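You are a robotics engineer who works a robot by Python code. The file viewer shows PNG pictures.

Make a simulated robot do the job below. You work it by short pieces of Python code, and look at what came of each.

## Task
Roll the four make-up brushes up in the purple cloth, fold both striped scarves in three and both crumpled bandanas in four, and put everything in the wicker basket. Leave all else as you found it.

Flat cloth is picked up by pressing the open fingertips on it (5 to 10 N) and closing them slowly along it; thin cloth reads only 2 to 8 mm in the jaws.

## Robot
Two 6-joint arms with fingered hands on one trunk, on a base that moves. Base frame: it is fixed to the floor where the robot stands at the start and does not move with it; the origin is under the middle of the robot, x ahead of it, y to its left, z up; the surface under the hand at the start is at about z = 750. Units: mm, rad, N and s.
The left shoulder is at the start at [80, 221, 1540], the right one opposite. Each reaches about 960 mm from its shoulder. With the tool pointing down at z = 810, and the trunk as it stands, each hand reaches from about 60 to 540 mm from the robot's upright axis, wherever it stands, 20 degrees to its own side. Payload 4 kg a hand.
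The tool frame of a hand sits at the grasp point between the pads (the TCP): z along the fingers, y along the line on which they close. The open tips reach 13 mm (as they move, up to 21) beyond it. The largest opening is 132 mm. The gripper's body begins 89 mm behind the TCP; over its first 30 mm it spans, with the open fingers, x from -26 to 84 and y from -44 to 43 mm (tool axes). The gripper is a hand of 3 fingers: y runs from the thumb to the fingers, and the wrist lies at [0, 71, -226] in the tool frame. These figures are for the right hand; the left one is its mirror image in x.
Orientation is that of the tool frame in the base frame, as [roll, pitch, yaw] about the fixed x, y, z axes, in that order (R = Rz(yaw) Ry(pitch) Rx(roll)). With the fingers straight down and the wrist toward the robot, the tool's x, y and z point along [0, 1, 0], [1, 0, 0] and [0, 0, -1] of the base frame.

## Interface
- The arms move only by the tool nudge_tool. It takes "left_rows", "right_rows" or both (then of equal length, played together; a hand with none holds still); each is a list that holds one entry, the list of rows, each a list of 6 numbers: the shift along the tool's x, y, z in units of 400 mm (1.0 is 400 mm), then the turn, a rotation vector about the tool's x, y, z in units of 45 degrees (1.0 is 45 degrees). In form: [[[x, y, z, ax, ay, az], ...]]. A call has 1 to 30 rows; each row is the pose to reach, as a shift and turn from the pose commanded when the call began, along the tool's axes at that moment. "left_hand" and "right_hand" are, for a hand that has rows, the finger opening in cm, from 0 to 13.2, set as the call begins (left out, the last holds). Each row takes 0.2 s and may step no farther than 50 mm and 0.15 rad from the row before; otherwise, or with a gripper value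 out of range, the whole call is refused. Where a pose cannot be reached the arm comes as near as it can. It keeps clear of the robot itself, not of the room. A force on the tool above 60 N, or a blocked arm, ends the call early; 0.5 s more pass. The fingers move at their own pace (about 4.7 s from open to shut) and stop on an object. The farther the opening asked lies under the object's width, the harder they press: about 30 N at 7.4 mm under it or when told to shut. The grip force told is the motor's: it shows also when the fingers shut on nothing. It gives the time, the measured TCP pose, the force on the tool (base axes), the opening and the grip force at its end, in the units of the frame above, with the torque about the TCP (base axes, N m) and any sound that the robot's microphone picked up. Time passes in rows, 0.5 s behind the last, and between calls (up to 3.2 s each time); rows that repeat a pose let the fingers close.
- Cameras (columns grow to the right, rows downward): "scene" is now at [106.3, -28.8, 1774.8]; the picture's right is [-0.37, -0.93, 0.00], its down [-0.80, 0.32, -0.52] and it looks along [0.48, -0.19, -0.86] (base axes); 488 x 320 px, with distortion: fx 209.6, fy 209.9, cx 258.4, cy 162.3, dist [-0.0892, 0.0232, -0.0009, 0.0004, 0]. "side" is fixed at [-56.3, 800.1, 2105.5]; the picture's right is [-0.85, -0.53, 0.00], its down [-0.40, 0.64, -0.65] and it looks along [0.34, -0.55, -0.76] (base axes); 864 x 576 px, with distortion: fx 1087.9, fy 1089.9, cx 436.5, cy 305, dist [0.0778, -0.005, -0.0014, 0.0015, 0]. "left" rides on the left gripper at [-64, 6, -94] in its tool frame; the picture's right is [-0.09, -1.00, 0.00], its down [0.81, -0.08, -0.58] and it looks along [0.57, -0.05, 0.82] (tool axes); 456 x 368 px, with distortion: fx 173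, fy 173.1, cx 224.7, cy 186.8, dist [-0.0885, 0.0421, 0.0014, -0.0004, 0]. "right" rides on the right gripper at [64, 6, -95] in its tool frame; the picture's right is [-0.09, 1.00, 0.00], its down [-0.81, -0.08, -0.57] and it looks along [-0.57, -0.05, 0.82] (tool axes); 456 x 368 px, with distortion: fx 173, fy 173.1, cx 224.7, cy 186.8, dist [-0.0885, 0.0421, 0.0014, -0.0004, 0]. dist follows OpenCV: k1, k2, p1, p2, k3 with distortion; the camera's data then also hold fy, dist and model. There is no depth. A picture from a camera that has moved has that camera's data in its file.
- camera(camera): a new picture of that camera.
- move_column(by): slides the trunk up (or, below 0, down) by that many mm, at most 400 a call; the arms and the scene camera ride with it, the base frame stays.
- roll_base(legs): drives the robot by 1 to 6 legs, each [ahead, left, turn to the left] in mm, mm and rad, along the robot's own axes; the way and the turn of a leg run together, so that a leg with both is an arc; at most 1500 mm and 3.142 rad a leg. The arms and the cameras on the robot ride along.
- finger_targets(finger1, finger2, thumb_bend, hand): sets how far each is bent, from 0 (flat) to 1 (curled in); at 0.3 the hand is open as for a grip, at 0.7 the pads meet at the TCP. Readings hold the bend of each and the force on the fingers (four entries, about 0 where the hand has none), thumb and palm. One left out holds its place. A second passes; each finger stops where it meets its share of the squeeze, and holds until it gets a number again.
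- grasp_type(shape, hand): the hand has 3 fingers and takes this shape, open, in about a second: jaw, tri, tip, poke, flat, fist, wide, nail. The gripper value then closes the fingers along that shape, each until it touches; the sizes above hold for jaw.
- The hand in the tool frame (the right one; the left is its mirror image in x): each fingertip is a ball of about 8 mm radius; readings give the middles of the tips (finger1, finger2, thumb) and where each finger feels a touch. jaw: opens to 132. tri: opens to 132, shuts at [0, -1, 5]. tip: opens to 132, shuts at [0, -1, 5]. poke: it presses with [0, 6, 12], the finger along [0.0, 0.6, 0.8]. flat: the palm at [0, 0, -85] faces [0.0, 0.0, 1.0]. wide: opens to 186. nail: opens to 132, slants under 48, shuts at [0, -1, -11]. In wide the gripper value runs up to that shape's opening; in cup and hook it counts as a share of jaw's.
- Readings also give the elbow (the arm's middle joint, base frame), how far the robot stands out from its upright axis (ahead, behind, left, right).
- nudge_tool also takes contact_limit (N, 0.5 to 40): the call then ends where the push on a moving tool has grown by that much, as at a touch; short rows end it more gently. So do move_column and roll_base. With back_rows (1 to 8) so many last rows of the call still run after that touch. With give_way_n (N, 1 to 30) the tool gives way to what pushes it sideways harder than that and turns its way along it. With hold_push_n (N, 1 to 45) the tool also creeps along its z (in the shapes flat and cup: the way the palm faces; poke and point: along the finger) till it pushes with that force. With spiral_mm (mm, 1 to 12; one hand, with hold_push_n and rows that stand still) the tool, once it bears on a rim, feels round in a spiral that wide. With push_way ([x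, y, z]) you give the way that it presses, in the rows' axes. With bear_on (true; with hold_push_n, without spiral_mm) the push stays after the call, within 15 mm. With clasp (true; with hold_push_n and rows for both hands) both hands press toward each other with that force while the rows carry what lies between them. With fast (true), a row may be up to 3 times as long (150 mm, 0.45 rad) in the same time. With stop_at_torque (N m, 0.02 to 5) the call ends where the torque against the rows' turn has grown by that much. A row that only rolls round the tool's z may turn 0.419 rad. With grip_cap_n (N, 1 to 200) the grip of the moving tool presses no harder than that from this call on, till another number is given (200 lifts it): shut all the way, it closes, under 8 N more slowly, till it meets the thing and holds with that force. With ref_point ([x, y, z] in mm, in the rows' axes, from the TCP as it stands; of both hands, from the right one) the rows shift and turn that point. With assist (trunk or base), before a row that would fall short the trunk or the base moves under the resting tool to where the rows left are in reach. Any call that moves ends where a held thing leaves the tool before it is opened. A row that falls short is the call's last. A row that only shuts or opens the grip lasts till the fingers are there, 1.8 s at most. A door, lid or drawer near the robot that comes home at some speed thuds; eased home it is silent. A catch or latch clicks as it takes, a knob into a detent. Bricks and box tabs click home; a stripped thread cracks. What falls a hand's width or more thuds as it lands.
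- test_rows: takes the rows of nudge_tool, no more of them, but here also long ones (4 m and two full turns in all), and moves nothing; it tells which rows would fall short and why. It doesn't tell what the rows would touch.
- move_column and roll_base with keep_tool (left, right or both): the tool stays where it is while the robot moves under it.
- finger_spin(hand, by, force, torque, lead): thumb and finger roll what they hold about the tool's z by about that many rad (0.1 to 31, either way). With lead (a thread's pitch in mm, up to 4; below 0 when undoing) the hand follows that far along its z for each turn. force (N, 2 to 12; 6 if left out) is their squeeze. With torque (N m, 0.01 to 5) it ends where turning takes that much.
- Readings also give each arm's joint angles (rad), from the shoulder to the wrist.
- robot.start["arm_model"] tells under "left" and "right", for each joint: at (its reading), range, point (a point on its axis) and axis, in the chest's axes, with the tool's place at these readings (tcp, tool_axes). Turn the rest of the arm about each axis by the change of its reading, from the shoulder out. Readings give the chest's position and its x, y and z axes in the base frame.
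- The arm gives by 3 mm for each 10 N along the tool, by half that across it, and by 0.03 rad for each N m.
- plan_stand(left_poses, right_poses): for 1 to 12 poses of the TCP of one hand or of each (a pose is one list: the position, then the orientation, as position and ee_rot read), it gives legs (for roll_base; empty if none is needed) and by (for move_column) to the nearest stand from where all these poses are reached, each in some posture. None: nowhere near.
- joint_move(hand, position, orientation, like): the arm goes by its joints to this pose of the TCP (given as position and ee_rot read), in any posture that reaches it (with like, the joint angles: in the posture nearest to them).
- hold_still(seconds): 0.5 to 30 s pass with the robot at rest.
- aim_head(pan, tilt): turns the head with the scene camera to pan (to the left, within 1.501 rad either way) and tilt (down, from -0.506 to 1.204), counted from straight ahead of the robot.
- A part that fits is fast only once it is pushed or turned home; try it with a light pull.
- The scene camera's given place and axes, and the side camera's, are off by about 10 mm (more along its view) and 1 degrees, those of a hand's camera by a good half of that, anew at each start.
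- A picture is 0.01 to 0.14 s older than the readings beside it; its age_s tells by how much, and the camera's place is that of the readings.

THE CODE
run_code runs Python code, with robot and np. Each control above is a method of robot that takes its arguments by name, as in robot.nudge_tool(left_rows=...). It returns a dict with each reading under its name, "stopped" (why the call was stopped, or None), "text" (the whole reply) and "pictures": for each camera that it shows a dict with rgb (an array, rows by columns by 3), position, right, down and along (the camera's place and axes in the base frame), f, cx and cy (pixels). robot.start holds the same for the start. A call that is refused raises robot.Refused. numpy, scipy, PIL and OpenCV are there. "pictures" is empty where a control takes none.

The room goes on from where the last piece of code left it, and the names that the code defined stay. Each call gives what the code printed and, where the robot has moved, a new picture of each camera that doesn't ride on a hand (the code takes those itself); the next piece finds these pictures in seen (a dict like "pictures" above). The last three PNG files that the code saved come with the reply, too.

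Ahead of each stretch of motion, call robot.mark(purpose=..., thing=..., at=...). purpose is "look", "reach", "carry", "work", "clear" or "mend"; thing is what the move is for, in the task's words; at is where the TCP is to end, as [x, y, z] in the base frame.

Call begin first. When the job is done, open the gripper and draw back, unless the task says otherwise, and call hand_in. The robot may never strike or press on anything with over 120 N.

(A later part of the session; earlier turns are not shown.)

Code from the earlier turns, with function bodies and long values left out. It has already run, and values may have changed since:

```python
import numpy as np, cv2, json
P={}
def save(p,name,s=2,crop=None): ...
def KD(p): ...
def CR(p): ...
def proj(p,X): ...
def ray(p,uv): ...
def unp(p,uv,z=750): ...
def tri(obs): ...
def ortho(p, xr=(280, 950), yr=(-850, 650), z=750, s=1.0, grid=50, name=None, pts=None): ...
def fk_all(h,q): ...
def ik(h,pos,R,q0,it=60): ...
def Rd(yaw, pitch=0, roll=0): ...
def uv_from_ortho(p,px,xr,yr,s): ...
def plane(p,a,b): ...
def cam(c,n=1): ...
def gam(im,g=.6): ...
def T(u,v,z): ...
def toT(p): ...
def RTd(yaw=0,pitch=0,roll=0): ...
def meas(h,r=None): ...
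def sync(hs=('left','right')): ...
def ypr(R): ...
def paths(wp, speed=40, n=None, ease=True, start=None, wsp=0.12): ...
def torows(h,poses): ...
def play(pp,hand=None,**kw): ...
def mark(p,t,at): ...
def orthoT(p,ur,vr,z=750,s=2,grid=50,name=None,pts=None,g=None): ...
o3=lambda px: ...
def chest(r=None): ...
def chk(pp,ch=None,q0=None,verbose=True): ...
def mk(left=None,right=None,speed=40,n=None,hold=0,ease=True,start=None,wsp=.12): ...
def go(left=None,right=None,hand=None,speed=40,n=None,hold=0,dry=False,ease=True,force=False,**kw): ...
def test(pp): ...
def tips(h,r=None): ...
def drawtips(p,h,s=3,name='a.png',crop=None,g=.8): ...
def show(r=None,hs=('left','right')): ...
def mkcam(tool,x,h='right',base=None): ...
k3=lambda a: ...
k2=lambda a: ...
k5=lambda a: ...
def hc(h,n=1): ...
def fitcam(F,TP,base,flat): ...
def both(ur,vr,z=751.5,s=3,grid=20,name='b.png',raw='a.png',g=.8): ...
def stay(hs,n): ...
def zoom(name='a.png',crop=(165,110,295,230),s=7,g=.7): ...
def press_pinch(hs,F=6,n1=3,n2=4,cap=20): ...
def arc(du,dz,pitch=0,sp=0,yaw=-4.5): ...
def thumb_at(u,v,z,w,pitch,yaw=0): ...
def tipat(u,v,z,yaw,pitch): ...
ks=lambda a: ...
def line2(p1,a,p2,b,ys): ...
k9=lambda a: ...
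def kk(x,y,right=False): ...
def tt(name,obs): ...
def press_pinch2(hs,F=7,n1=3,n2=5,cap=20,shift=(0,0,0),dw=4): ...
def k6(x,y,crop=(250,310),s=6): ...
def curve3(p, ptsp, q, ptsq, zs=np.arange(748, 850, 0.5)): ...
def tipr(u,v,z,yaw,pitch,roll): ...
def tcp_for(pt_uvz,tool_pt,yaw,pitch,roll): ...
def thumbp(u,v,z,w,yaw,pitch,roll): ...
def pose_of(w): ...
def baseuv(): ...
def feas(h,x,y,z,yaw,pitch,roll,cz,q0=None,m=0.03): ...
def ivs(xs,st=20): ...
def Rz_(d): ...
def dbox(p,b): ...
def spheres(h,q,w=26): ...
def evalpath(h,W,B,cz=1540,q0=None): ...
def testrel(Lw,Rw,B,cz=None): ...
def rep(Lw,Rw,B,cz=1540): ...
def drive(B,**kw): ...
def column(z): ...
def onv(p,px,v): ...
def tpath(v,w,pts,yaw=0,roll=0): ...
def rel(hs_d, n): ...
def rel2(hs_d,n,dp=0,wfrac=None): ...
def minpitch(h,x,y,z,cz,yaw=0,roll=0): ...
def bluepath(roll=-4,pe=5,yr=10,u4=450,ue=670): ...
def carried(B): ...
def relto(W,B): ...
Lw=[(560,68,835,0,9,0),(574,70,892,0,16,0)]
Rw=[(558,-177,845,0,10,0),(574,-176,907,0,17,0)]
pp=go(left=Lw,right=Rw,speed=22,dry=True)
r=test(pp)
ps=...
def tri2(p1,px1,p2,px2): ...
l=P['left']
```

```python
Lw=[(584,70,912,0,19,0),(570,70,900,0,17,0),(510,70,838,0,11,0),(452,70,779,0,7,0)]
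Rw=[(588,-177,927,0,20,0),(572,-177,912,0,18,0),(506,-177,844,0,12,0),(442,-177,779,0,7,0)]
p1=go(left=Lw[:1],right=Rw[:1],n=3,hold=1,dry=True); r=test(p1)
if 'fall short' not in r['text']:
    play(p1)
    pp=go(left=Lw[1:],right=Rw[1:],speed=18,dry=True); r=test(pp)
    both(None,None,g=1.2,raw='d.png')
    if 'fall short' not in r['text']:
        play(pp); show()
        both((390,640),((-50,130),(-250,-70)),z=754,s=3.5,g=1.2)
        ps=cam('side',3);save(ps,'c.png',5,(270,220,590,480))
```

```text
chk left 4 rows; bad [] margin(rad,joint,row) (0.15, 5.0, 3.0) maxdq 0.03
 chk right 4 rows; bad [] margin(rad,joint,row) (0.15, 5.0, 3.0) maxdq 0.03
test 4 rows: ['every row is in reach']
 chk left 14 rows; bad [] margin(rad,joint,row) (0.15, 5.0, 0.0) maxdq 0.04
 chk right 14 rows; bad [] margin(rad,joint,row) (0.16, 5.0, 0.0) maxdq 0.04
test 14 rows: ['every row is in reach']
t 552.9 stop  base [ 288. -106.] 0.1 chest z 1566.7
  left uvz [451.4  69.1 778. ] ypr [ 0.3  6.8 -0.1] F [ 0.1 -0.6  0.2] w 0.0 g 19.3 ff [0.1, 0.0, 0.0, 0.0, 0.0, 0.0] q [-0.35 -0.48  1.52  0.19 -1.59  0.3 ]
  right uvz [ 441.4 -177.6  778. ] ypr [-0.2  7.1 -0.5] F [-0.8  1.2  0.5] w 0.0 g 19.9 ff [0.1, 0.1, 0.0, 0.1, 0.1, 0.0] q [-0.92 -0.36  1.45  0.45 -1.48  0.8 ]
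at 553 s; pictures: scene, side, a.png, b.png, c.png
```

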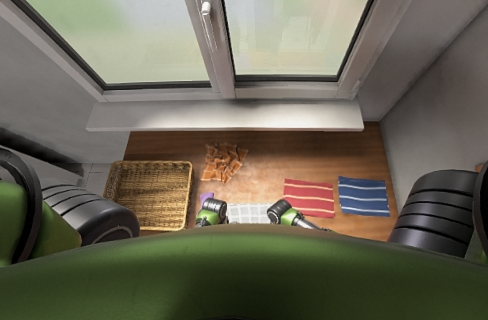

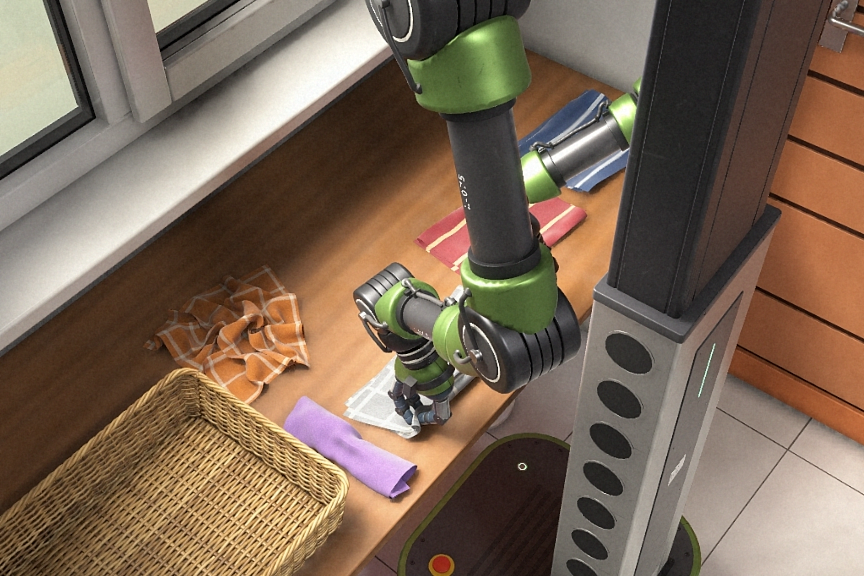

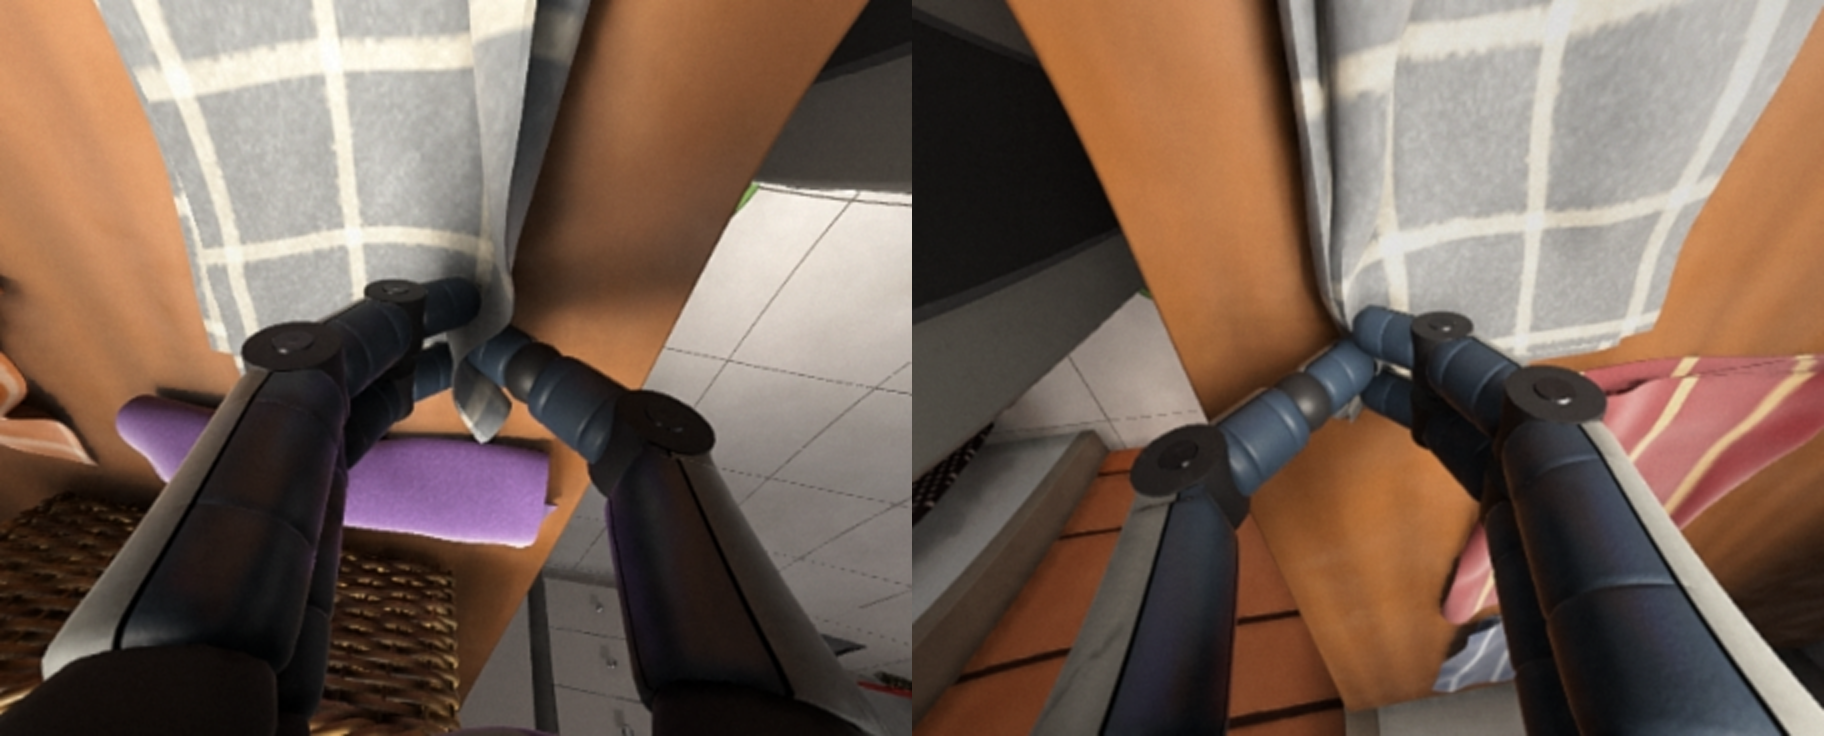

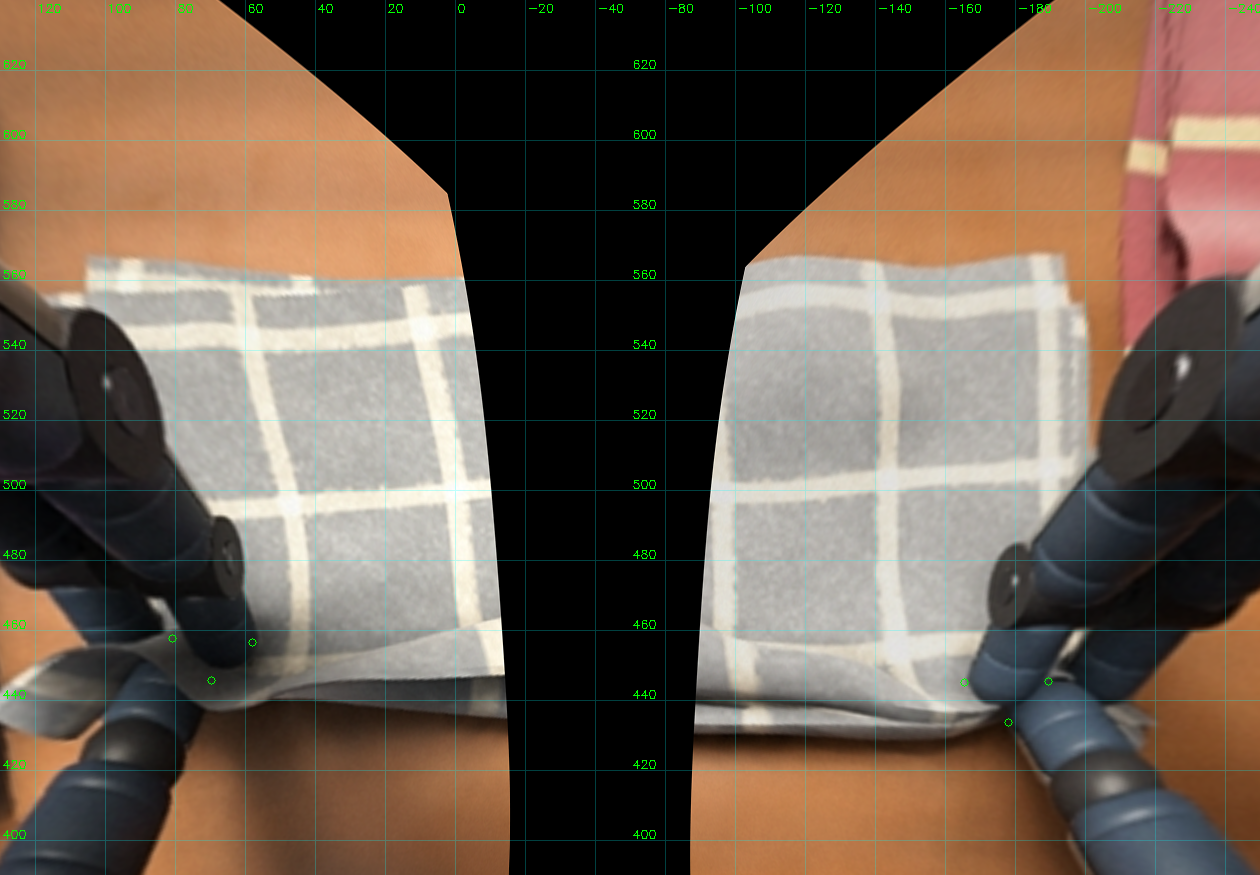

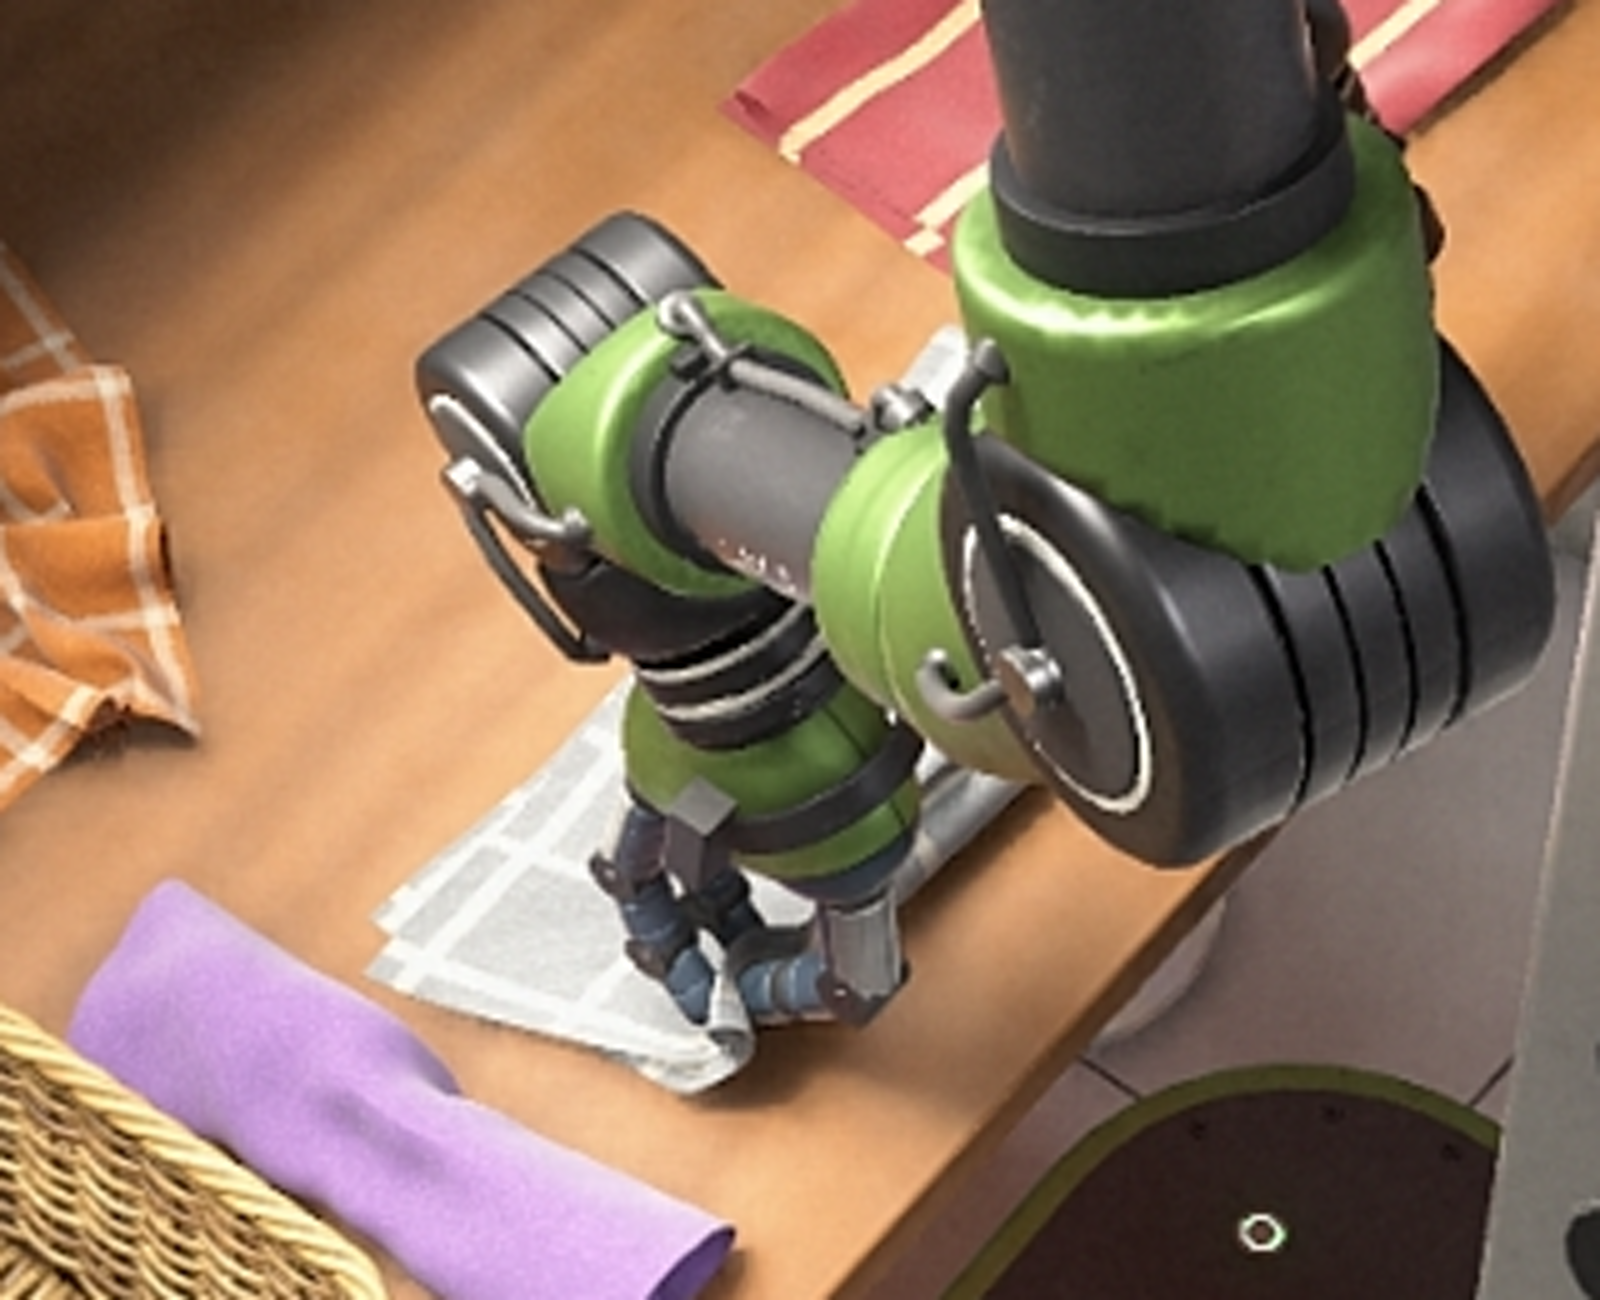

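```python
def tst(Lw,Rw,B=None,cz=None):
    import io,contextlib
    b,hd=baseuv(); B=B or (b[0],b[1],hd)
    with contextlib.redirect_stdout(io.StringIO()): r=testrel(Lw,Rw,B,cz)
    return [l[:150] for l in r['text'].split('\n') if 'short' in l or 'every' in l]
v0=-42
for name,(uL,yL,pL),(uR,yR,pR) in [('A115',(548,90,0),(433,-90,0)),('A115l',(548,90,-3),(433,-90,4)),('A115ll',(548,90,-4),(433,-90,7)),('B115',(433,90,0),(548,-90,0)),('B115l',(433,90,4),(548,-90,-3)),('B105l',(438,90,5),(543,-90,-4)),('C115l',(433,-90,5),(548,-90,-4)),('D115l',(548,90,-4),(433,90,5))]:
    Lw=[(uL,v0+150,800,yL*.5,pL+5,0),(uL,v0+70,790,yL,pL,0),(uL,v0,767,yL,pL,0)]
    Rw=[(uR,v0-150,800,yR*.5,pR+5,0),(uR,v0-70,790,yR,pR,0),(uR,v0,767,yR,pR,0)]
    print(name,tst(Lw,Rw))
```

```text
A115 ['every row is in reach']
A115l ['every row is in reach']
A115ll ['every row is in reach']
B115 ["left hand would fall short: row 1, 2 (row 1: the arm would meet the robot's body; short by 7.0 mm and 0.122 rad; another posture of the arm reaches th"]
B115l ["left hand would fall short: row 1, 2 (row 1: the arm would meet the robot's body; short by 10.0 mm and 0.175 rad; another posture of the arm reaches t"]
B105l ["left hand would fall short: row 1, 2 (row 1: the arm would meet the robot's body; short by 10.0 mm and 0.175 rad; another posture of the arm reaches t"]
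C115l ['every row is in reach']
D115l ['every row is in reach']
at 553 s; pictures: scene, side
```

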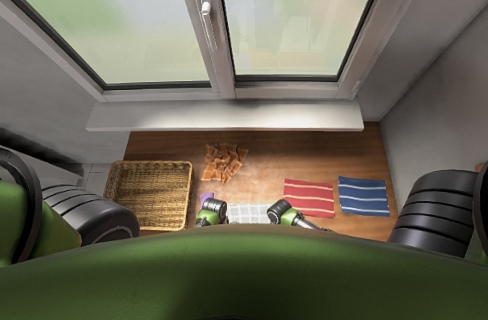

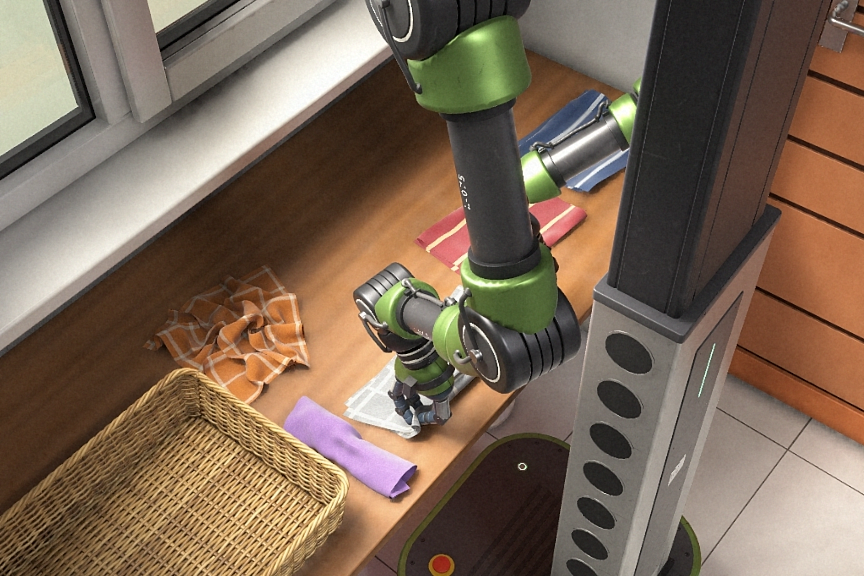

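```python
for cfg,(yL,yR,sg) in {'A':(90,-90,1),'D':(90,90,1),'C':(-90,-90,-1)}.items():
  for sp in (40,70,85,95,105):
    uL,uR=490+sg*sp/2,490-sg*sp/2
    Lw=[(uL,v0+150,800,yL*.5,5,0),(uL,v0+70,790,yL,0,0),(uL,v0,767,yL,0,0)]
    Rw=[(uR,v0-150,800,yR*.5,5,0),(uR,v0-70,790,yR,0,0),(uR,v0,767,yR,0,0)]
    print(cfg,sp,[x[:120] for x in tst(Lw,Rw)])
```

```text
A 40 ['every row is in reach']
A 70 ['every row is in reach']
A 85 ['every row is in reach']
A 95 ['every row is in reach']
A 105 ['every row is in reach']
D 40 ['every row is in reach']
D 70 ['left hand would fall short: row 3 (row 3: the arm would meet the other arm; short by 25.0 mm and 0.0 rad; another postur', 'right hand would fall short: row 3 (row 3: the arm would meet the other arm; short by 35.0 mm and 0.0 rad; no clear post']
D 85 ['left hand would fall short: row 3 (row 3: the arm would meet the other arm; short by 26.0 mm and 0.0 rad; another postur', 'right hand would fall short: row 3 (row 3: the arm would meet the other arm; short by 25.0 mm and 0.0 rad; no clear post']
D 95 ['left hand would fall short: row 3 (row 3: the arm would meet the other arm; short by 14.0 mm and 0.0 rad; another postur', 'right hand would fall short: row 3 (row 3: the arm would meet the other arm; short by 14.0 mm and 0.0 rad; no clear post']
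D 105 ['left hand would fall short: row 3 (row 3: the arm would meet the other arm; short by 21.0 mm and 0.0 rad; another postur', 'right hand would fall short: row 3 (row 3: the arm would meet the other arm; short by 13.0 mm and 0.0 rad; no clear post']
C 40 ['every row is in reach']
C 70 ['left hand would fall short: row 3 (row 3: the arm would meet the other arm; short by 34.0 mm and 0.0 rad; the last pose ', 'right hand would fall short: row 3 (row 3: the arm would meet the other arm; short by 23.0 mm and 0.0 rad; another postu']
C 85 ['every row is in reach']
C 95 ['left hand would fall short: row 3 (row 3: the arm would meet the other arm; short by 6.0 mm and 0.0 rad; the last pose i']
C 105 ['every row is in reach']
at 553 s; pictures: scene, side
```

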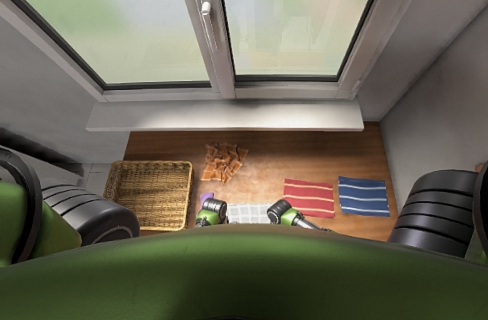

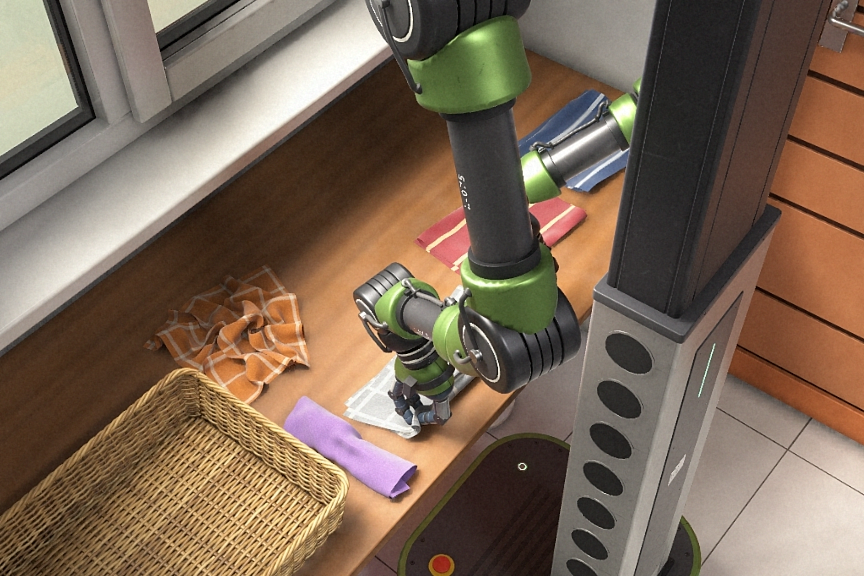

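```python
def fold2(cfg,un=435,uf=547,v0=-42,du=-22,vs=-10,ve=-145,ln=4,lf=-3):
    y=90 if cfg=='D' else -90
    W=[(0,v0,790,2),(0,v0,767,0),(du*.3,v0+8,840,5),(du,vs,912,12),(du,(vs+ve)/2,845,6),(du,ve,779,0),(du,ve-45,779,0),(du,ve-50,810,4)]
    N=[(un+d,v,z,y,p+ln,0) for d,v,z,p in W]; F=[(uf+d,v,z,y,p+lf,0) for d,v,z,p in W]
    return (F,N) if cfg=='D' else (N,F)
def prel(Lw,Rw):
    l,r=Lw[0],Rw[0]
    return [(l[0],l[1]+110,810,l[3]*.5,8,0)]+Lw,[(r[0],r[1]-110,810,r[3]*.5,8,0)]+Rw
for B in [None,(230,-106,0),(230,-60,0),(200,-60,0)]:
  for cfg in 'CD':
    Lw,Rw=prel(*fold2(cfg)); print(B,cfg,tst(Lw,Rw,B))
```

```text
None C ['left hand would fall short: row 5, 6, 9 (row 5: joint 5 at its end (1 is at the shoulder); short by 50.0 mm and 0.087 rad; no clear posture reaches th']
None D ['left hand would fall short: row 6 (row 6: the arm would meet the other arm; short by 53.0 mm and 0.052 rad; the last pose is in reach with the trunk m', 'right hand would fall short: row 4, 5, 6 (row 4: the arm would meet the other arm; short by 41.0 mm and 0.052 rad; another posture of the arm reaches ']
(230, -106, 0) C ['left hand would fall short: row 5, 8, 9 (row 5: joint 5 at its end (1 is at the shoulder); short by 21.0 mm and 0.035 rad; no clear posture reaches th']
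(230, -106, 0) D ['left hand would fall short: row 2, 3, 4, 6 (row 2: the arm would meet the other arm; short by 14.0 mm and 0.105 rad; another posture of the arm reache', 'right hand would fall short: row 2, 3, 5, 6 (row 2: the arm would meet the other arm; short by 8.0 mm and 0.052 rad; another posture of the arm reache']
(230, -60, 0) C ['left hand would fall short: row 5, 6, 7, 8, 9 (row 5: joint 5 at its end (1 is at the shoulder); short by 41.0 mm and 0.07 rad; no clear posture reach']
(230, -60, 0) D ['left hand would fall short: row 6 (row 6: the arm would meet the other arm; short by 67.0 mm and 0.07 rad; another posture of the arm reaches the last', 'right hand would fall short: row 4, 5, 6 (row 4: the arm would meet the other arm; short by 28.0 mm and 0.035 rad; another posture of the arm reaches ']
(200, -60, 0) C ['left hand would fall short: row 5, 6, 7, 8, 9 (row 5: joint 5 at its end (1 is at the shoulder); short by 26.0 mm and 0.035 rad; no clear posture reac']
(200, -60, 0) D ['left hand would fall short: row 6 (row 6: the arm would meet the other arm; short by 67.0 mm and 0.07 rad; another posture of the arm reaches the last', 'right hand would fall short: row 4, 5, 6 (row 4: the arm would meet the other arm; short by 52.0 mm and 0.07 rad; another posture of the arm reaches t']
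at 553 s; pictures: scene, side
```

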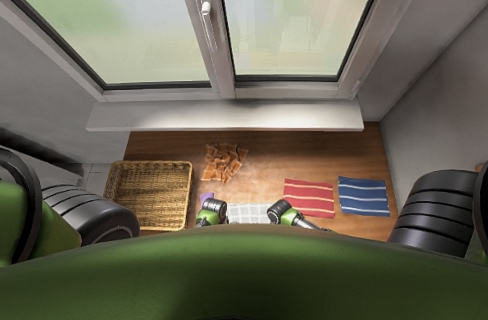

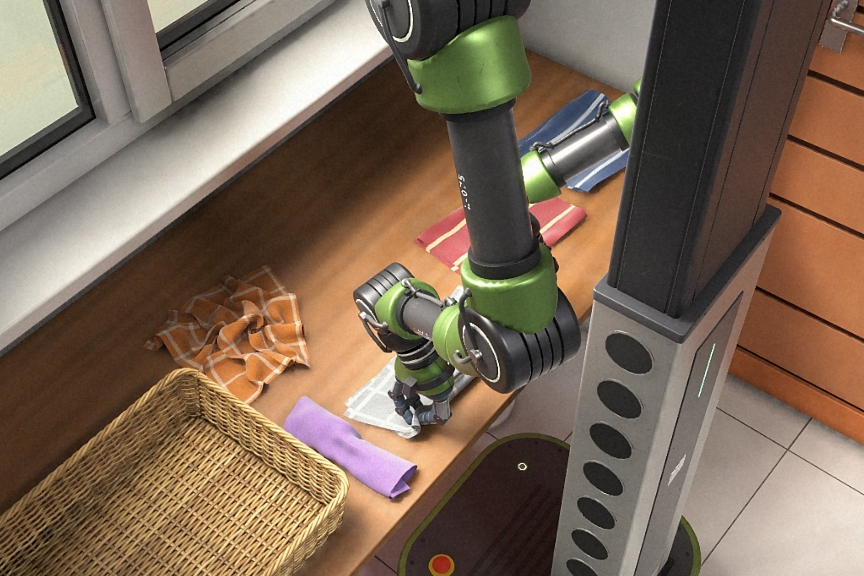

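```python
def fold2C(un=435,uf=547,v0=-42,du=-22,vs=-10,ve=-145,ln=4,lf=-3,ro=-14,pt=14):
    W=[(0,v0,790,2,0),(0,v0,767,0,0),(du*.3,v0+8,840,pt*.45,.5),(du,vs,912,pt,1),(du,(vs+ve)/2,845,pt*.55,.8),(du,ve,779,1,.5),(du,ve-40,779,1,.5),(du,ve-42,810,4,.6)]
    N=[(un+d,v,z,-90,p+ln,ro*k) for d,v,z,p,k in W]; F=[(uf+d,v,z,-90,p+lf,0) for d,v,z,p,k in W]
    return N,F
for B in [(288,-106,0.1),(250,-106,0),(250,-140,0)]:
  for ro in (-10,-18):
    Lw,Rw=prel(*fold2C(ro=ro)); print(B,ro,tst(Lw,Rw,B)); rep(Lw,Rw,B,1566)
```

```text
(288, -106, 0.1) -10 ['every row is in reach']
  left ok 111111111 mg [0.29, 0.2, 0.27, 0.15, 0.04, 0.14, 0.28, 0.29, 0.19] clear []
  right ok 111111111 mg [0.68, 1.01, 1.03, 0.8, 0.46, 0.81, 0.83, 0.79, 0.71] clear []
(288, -106, 0.1) -18 ['every row is in reach']
  left ok 111111111 mg [0.29, 0.2, 0.27, 0.22, 0.13, 0.26, 0.33, 0.34, 0.26] clear []
  right ok 111111111 mg [0.68, 1.01, 1.03, 0.8, 0.46, 0.81, 0.83, 0.79, 0.71] clear []
(250, -106, 0) -10 ['every row is in reach']
  left ok 111111111 mg [0.27, 0.23, 0.3, 0.19, 0.1, 0.17, 0.29, 0.31, 0.21] clear []
  right ok 111111111 mg [0.63, 1.09, 1.03, 0.92, 0.62, 0.87, 0.91, 0.87, 0.8] clear []
(250, -106, 0) -18 ['every row is in reach']
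  left ok 111111111 mg [0.27, 0.23, 0.3, 0.26, 0.28, 0.29, 0.35, 0.36, 0.28] clear []
  right ok 111111111 mg [0.63, 1.09, 1.03, 0.92, 0.62, 0.87, 0.91, 0.87, 0.8] clear []
(250, -140, 0) -10 ['every row is in reach']
  left ok 111111111 mg [0.33, 0.27, 0.33, 0.23, 0.16, 0.2, 0.29, 0.29, 0.21] clear []
  right ok 111111111 mg [0.68, 1.03, 0.95, 0.83, 0.54, 0.88, 0.95, 0.9, 0.83] clear []
(250, -140, 0) -18 ['every row is in reach']
  left ok 111111111 mg [0.33, 0.27, 0.33, 0.31, 0.35, 0.33, 0.36, 0.35, 0.28] clear []
  right ok 111111111 mg [0.68, 1.03, 0.95, 0.83, 0.54, 0.88, 0.95, 0.9, 0.83] clear []
at 553 s; pictures: scene, side
```

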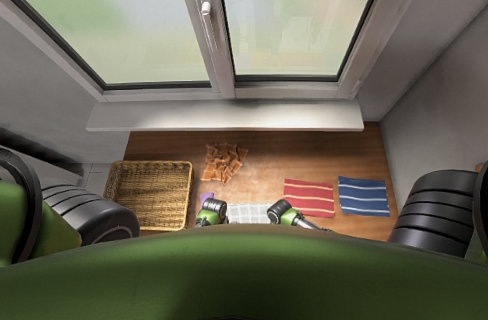

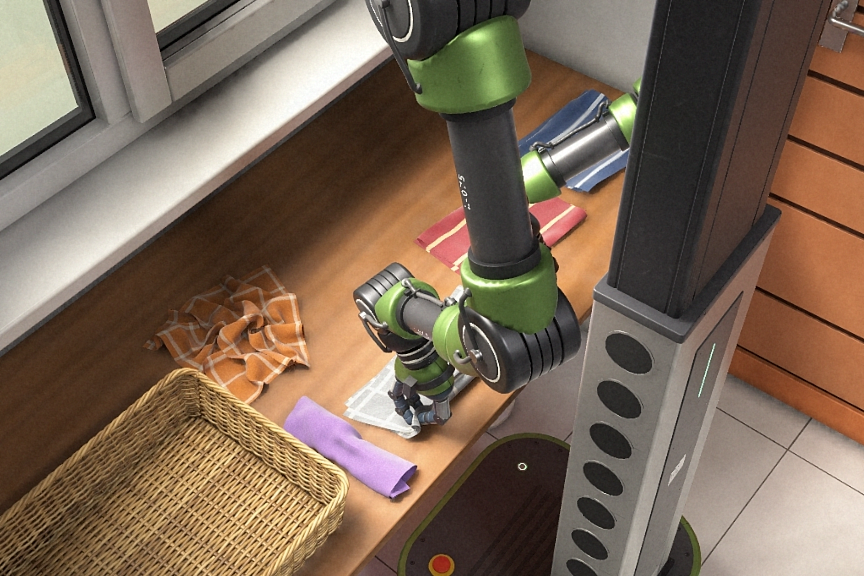

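```python
for B in [(288,-106,0.1),(250,-106,0),(250,-150,0),(220,-150,0)]:
 for cz in (1566,1585):
  out=[]
  for ro in (-15,-25,-35):
    Lw,Rw=prel(*fold2C(ro=ro,pt=0))
    o=evalpath('left',Lw,B,cz); o2=evalpath('right',Rw,B,cz)
    out.append((ro,''.join(str(int(x[0])) for x in o),round(float(min(x[1] for x in o)),2),round(float(min(x[1] for x in o2)),2)))
  print(B,cz,out)
```

```text
(288, -106, 0.1) 1566 [(-15, '111111111', 0.19, 0.61), (-25, '111111111', 0.2, 0.61), (-35, '111111111', 0.2, 0.61)]
(288, -106, 0.1) 1585 [(-15, '111111111', 0.24, 0.64), (-25, '111111111', 0.26, 0.64), (-35, '111111111', 0.26, 0.64)]
(250, -106, 0) 1566 [(-15, '111111111', 0.22, 0.63), (-25, '111111111', 0.23, 0.63), (-35, '111111111', 0.23, 0.63)]
(250, -106, 0) 1585 [(-15, '111111111', 0.27, 0.67), (-25, '111111111', 0.29, 0.67), (-35, '111111111', 0.29, 0.67)]
(250, -150, 0) 1566 [(-15, '111111111', 0.25, 0.63), (-25, '111111111', 0.28, 0.63), (-35, '111111111', 0.28, 0.63)]
(250, -150, 0) 1585 [(-15, '111111111', 0.31, 0.66), (-25, '111111111', 0.33, 0.66), (-35, '111111111', 0.33, 0.66)]
(220, -150, 0) 1566 [(-15, '111111111', 0.27, 0.66), (-25, '111111111', 0.31, 0.66), (-35, '111111111', 0.31, 0.66)]
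(220, -150, 0) 1585 [(-15, '111111111', 0.33, 0.68), (-25, '111111111', 0.37, 0.68), (-35, '111111111', 0.37, 0.68)]
at 553 s; pictures: none, as the robot has not moved
```

```python
Lw,Rw=prel(*fold2C(ro=-15,pt=0)); print(tst(Lw,Rw))
W=[(-12,777,5),(-30,776,3),(-47,776,1),(-54,786,2),(-48,812,5)]
Lw=[(451+d,69,z,0,p,0) for d,z,p in W]; Rw=[(441+d,-177,z,0,p,0) for d,z,p in W]
pp=go(left=Lw,right=Rw,n=14,dry=True,ease=False); r=test(pp)
if 'fall short' not in r['text']:
    mark('clear','grey bandana',(403,69,812))
    play(pp,hand={'left':44,'right':44}); show()
    both((380,600),((-50,130),(-250,-70)),z=754,s=3.5,g=1.2)
    ps=cam('side',3);save(ps,'c.png',5,(270,220,590,480))
```

```text
['every row is in reach']
 chk left 14 rows; bad [] margin(rad,joint,row) (0.37, 5.0, 13.0) maxdq 0.03
 chk right 14 rows; bad [] margin(rad,joint,row) (0.52, 5.0, 2.0) maxdq 0.03
test 14 rows: ['every row is in reach']
t 556.2 stop  base [ 288. -106.] 0.1 chest z 1566.7
  left uvz [402.3  68.3 811.2] ypr [0.3 4.7 0. ] F [-0.6 -0.5 -0.5] w 43.7 g 0.0 ff [0.0, 0.0, 0.1, 0.1, 0.0, 0.0] q [-0.5  -0.61  1.69  0.28 -1.63  0.44]
  right uvz [ 391.8 -177.6  810.7] ypr [-0.2  4.8 -0.4] F [-0.7 -0.3 -0.2] w 43.5 g 0.1 ff [0.0, 0.0, 0.1, 0.1, 0.0, 0.1] q [-1.11 -0.46  1.61  0.55 -1.48  0.98]
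at 556 s; pictures: scene, side, a.png, b.png, c.png
```

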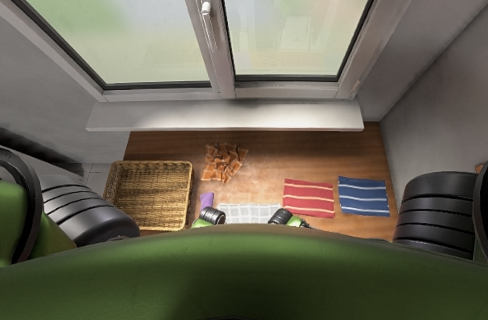

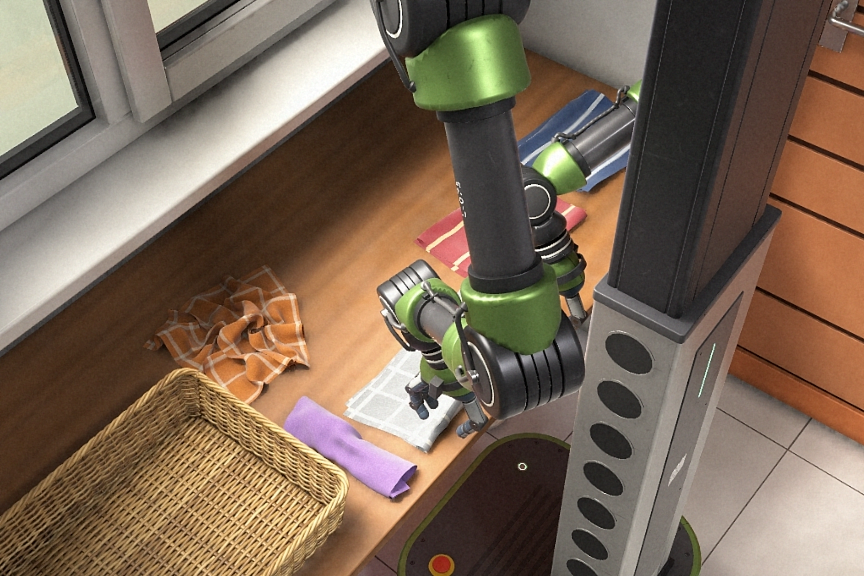

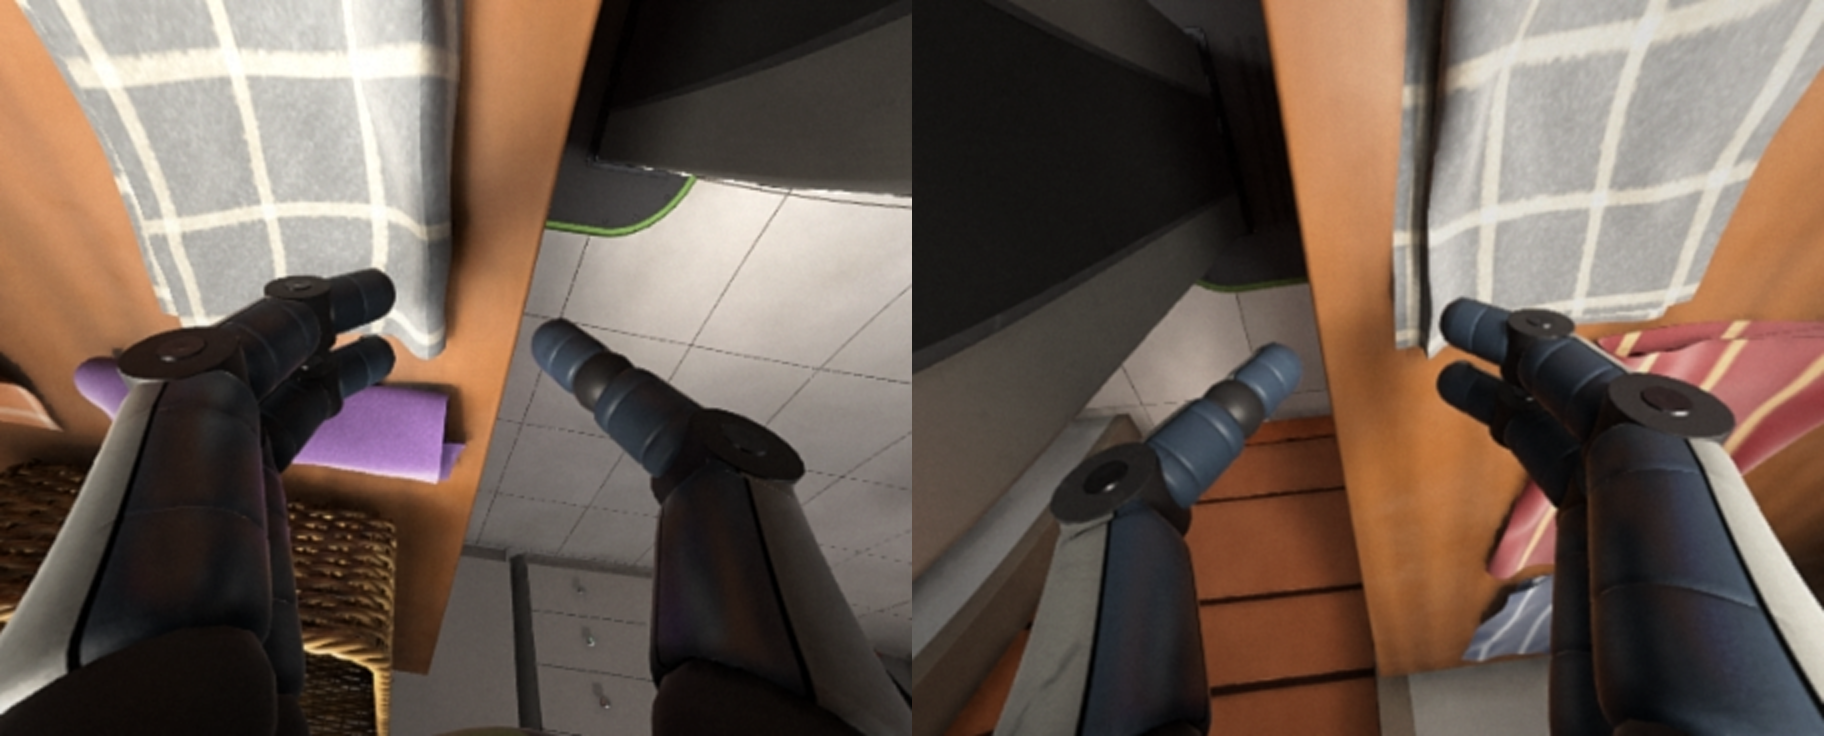

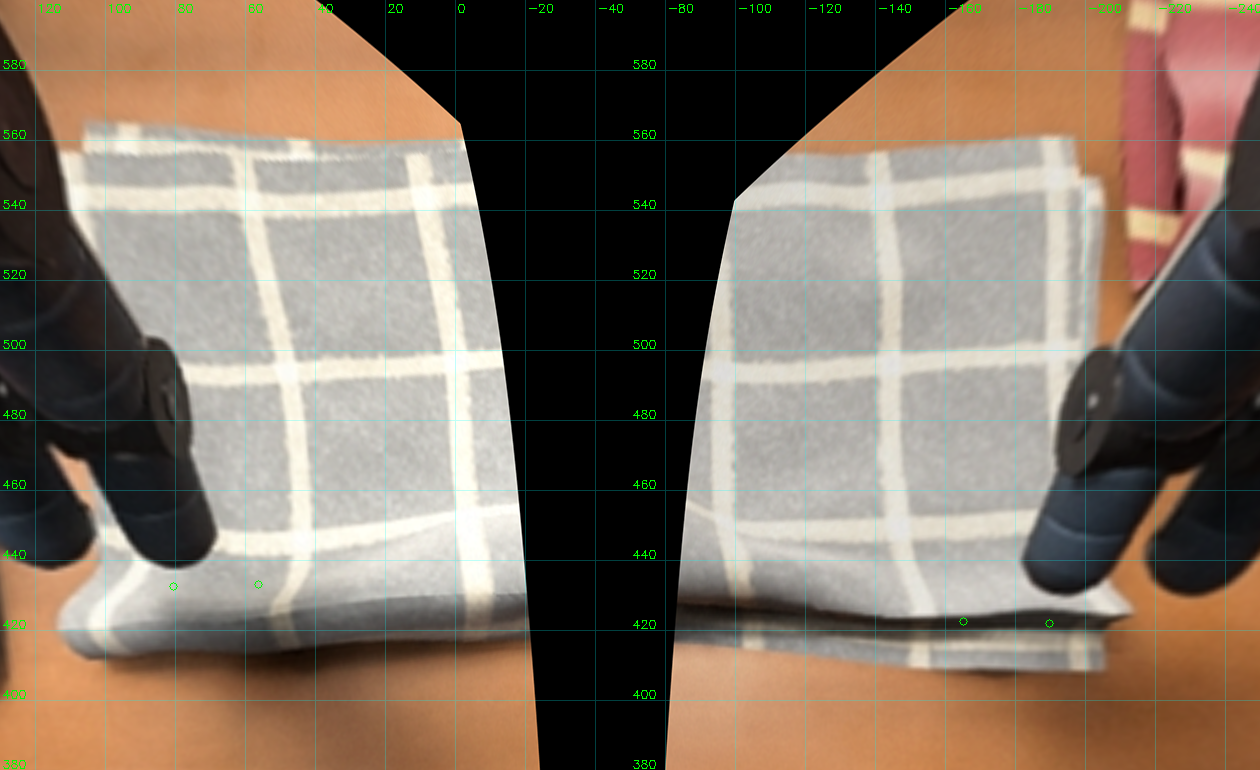

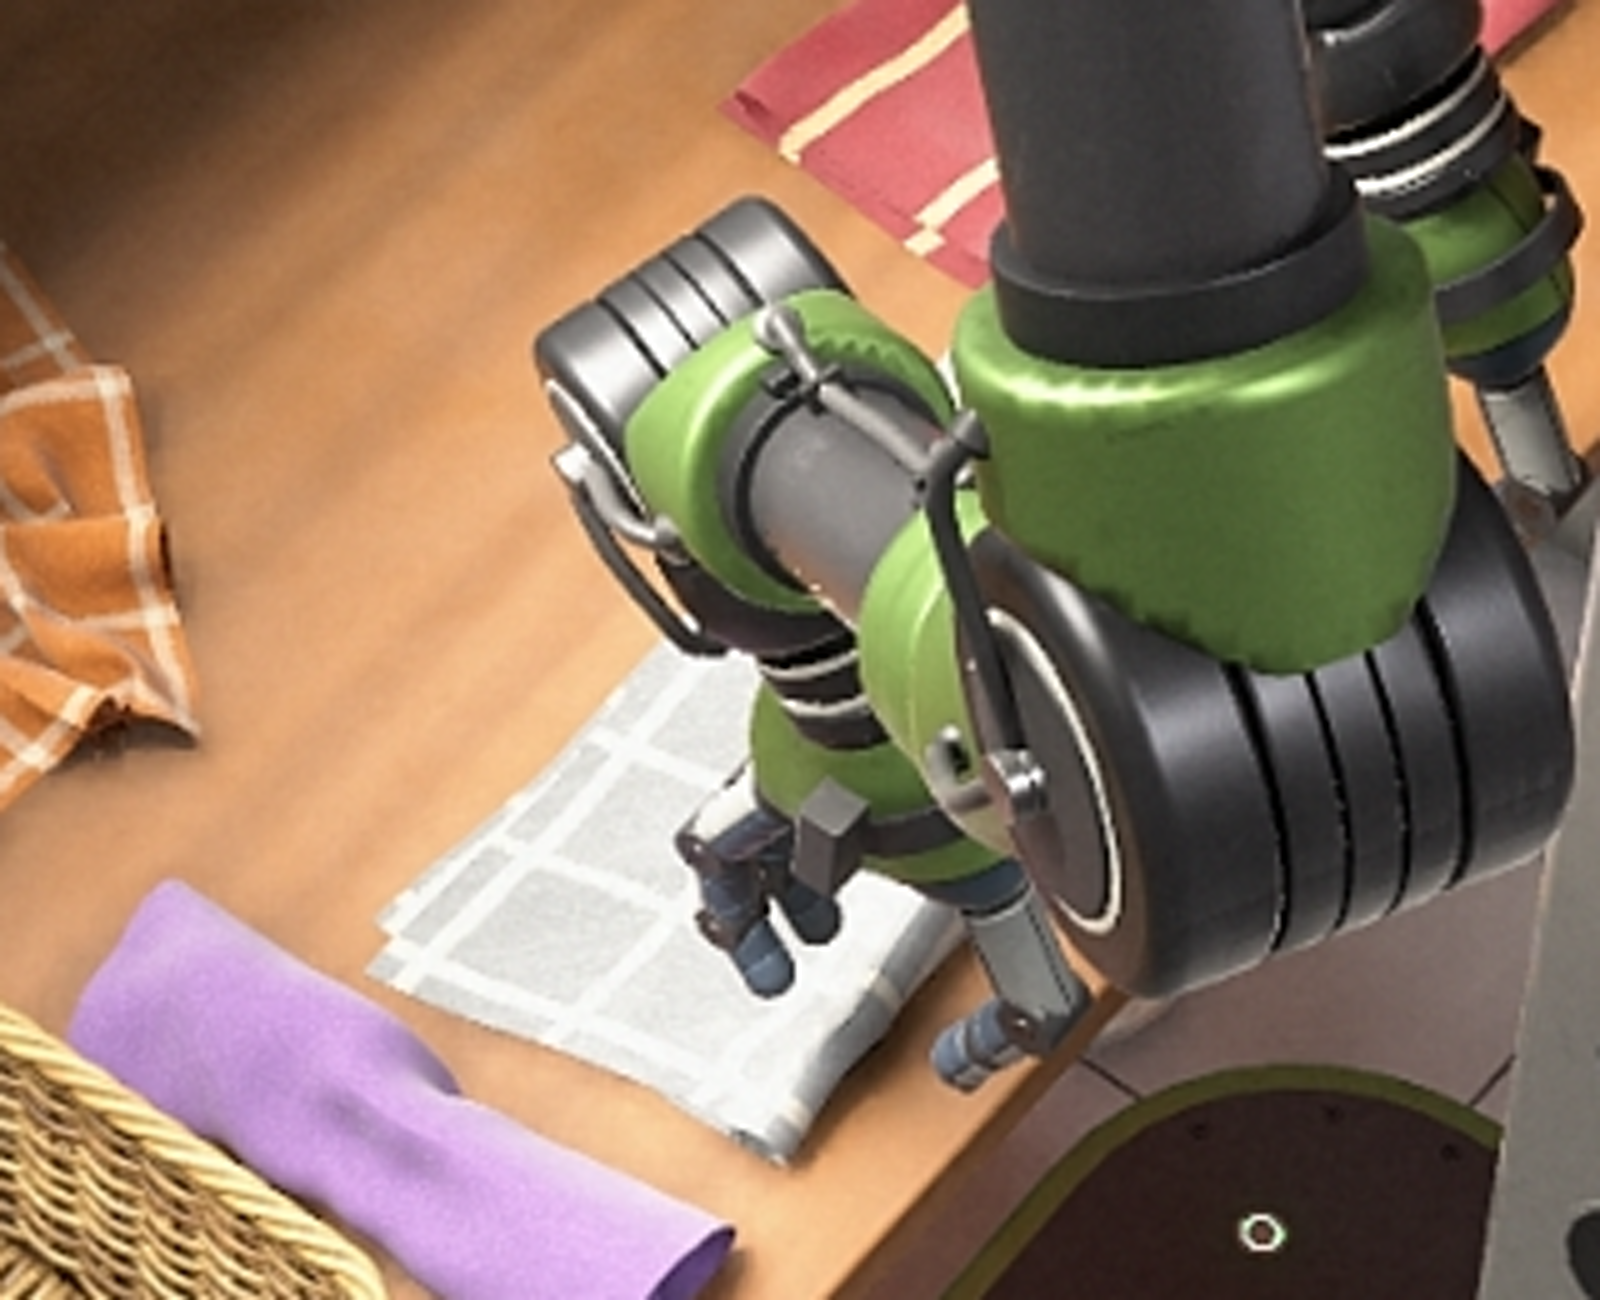

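```python
Lw=[(420,30,812,-40,5,-3),(435,-35,802,-80,4,-2),(437,-49,790,-90,4,-1)]
Rw=[(470,-150,815,-40,2,0),(530,-75,803,-80,-2,-1),(537,-45,790,-90,-3,-1)]
pp=go(left=Lw,right=Rw,speed=25,dry=True); r=test(pp)
if 'fall short' not in r['text']:
    mark('reach','grey bandana',(437,-49,767))
    play(pp); show()
    both((380,600),((-140,50),(-140,50)),z=754,s=3.5,g=1.2)
    ps=cam('side',3);save(ps,'c.png',5,(270,180,590,480))
```

```text
chk left 15 rows; bad [] margin(rad,joint,row) (0.19, 5.0, 11.0) maxdq 0.08
 chk right 15 rows; bad [] margin(rad,joint,row) (0.52, 5.0, 0.0) maxdq 0.13
test 15 rows: ['every row is in reach']
t 559.7 stop  base [ 288. -106.] 0.1 chest z 1566.7
  left uvz [437.1 -49.5 789.4] ypr [-89.7   3.7  -1.2] F [-0.8 -0.2  0.4] w 43.7 g 0.2 ff [0.0, 0.0, 0.0, 0.1, 0.0, 0.0] q [-1.35 -0.26  1.39 -0.19 -1.79 -0.18]
  right uvz [536.8 -45.8 787.6] ypr [-90.1  -3.2  -1.2] F [-0.8 -0.3 -0.2] w 43.5 g 0.0 ff [0.0, 0.0, 0.0, 0.1, 0.0, 0.0] q [-0.87 -0.14  1.29  0.69 -0.74  2.05]
at 560 s; pictures: scene, side, a.png, b.png, c.png
```

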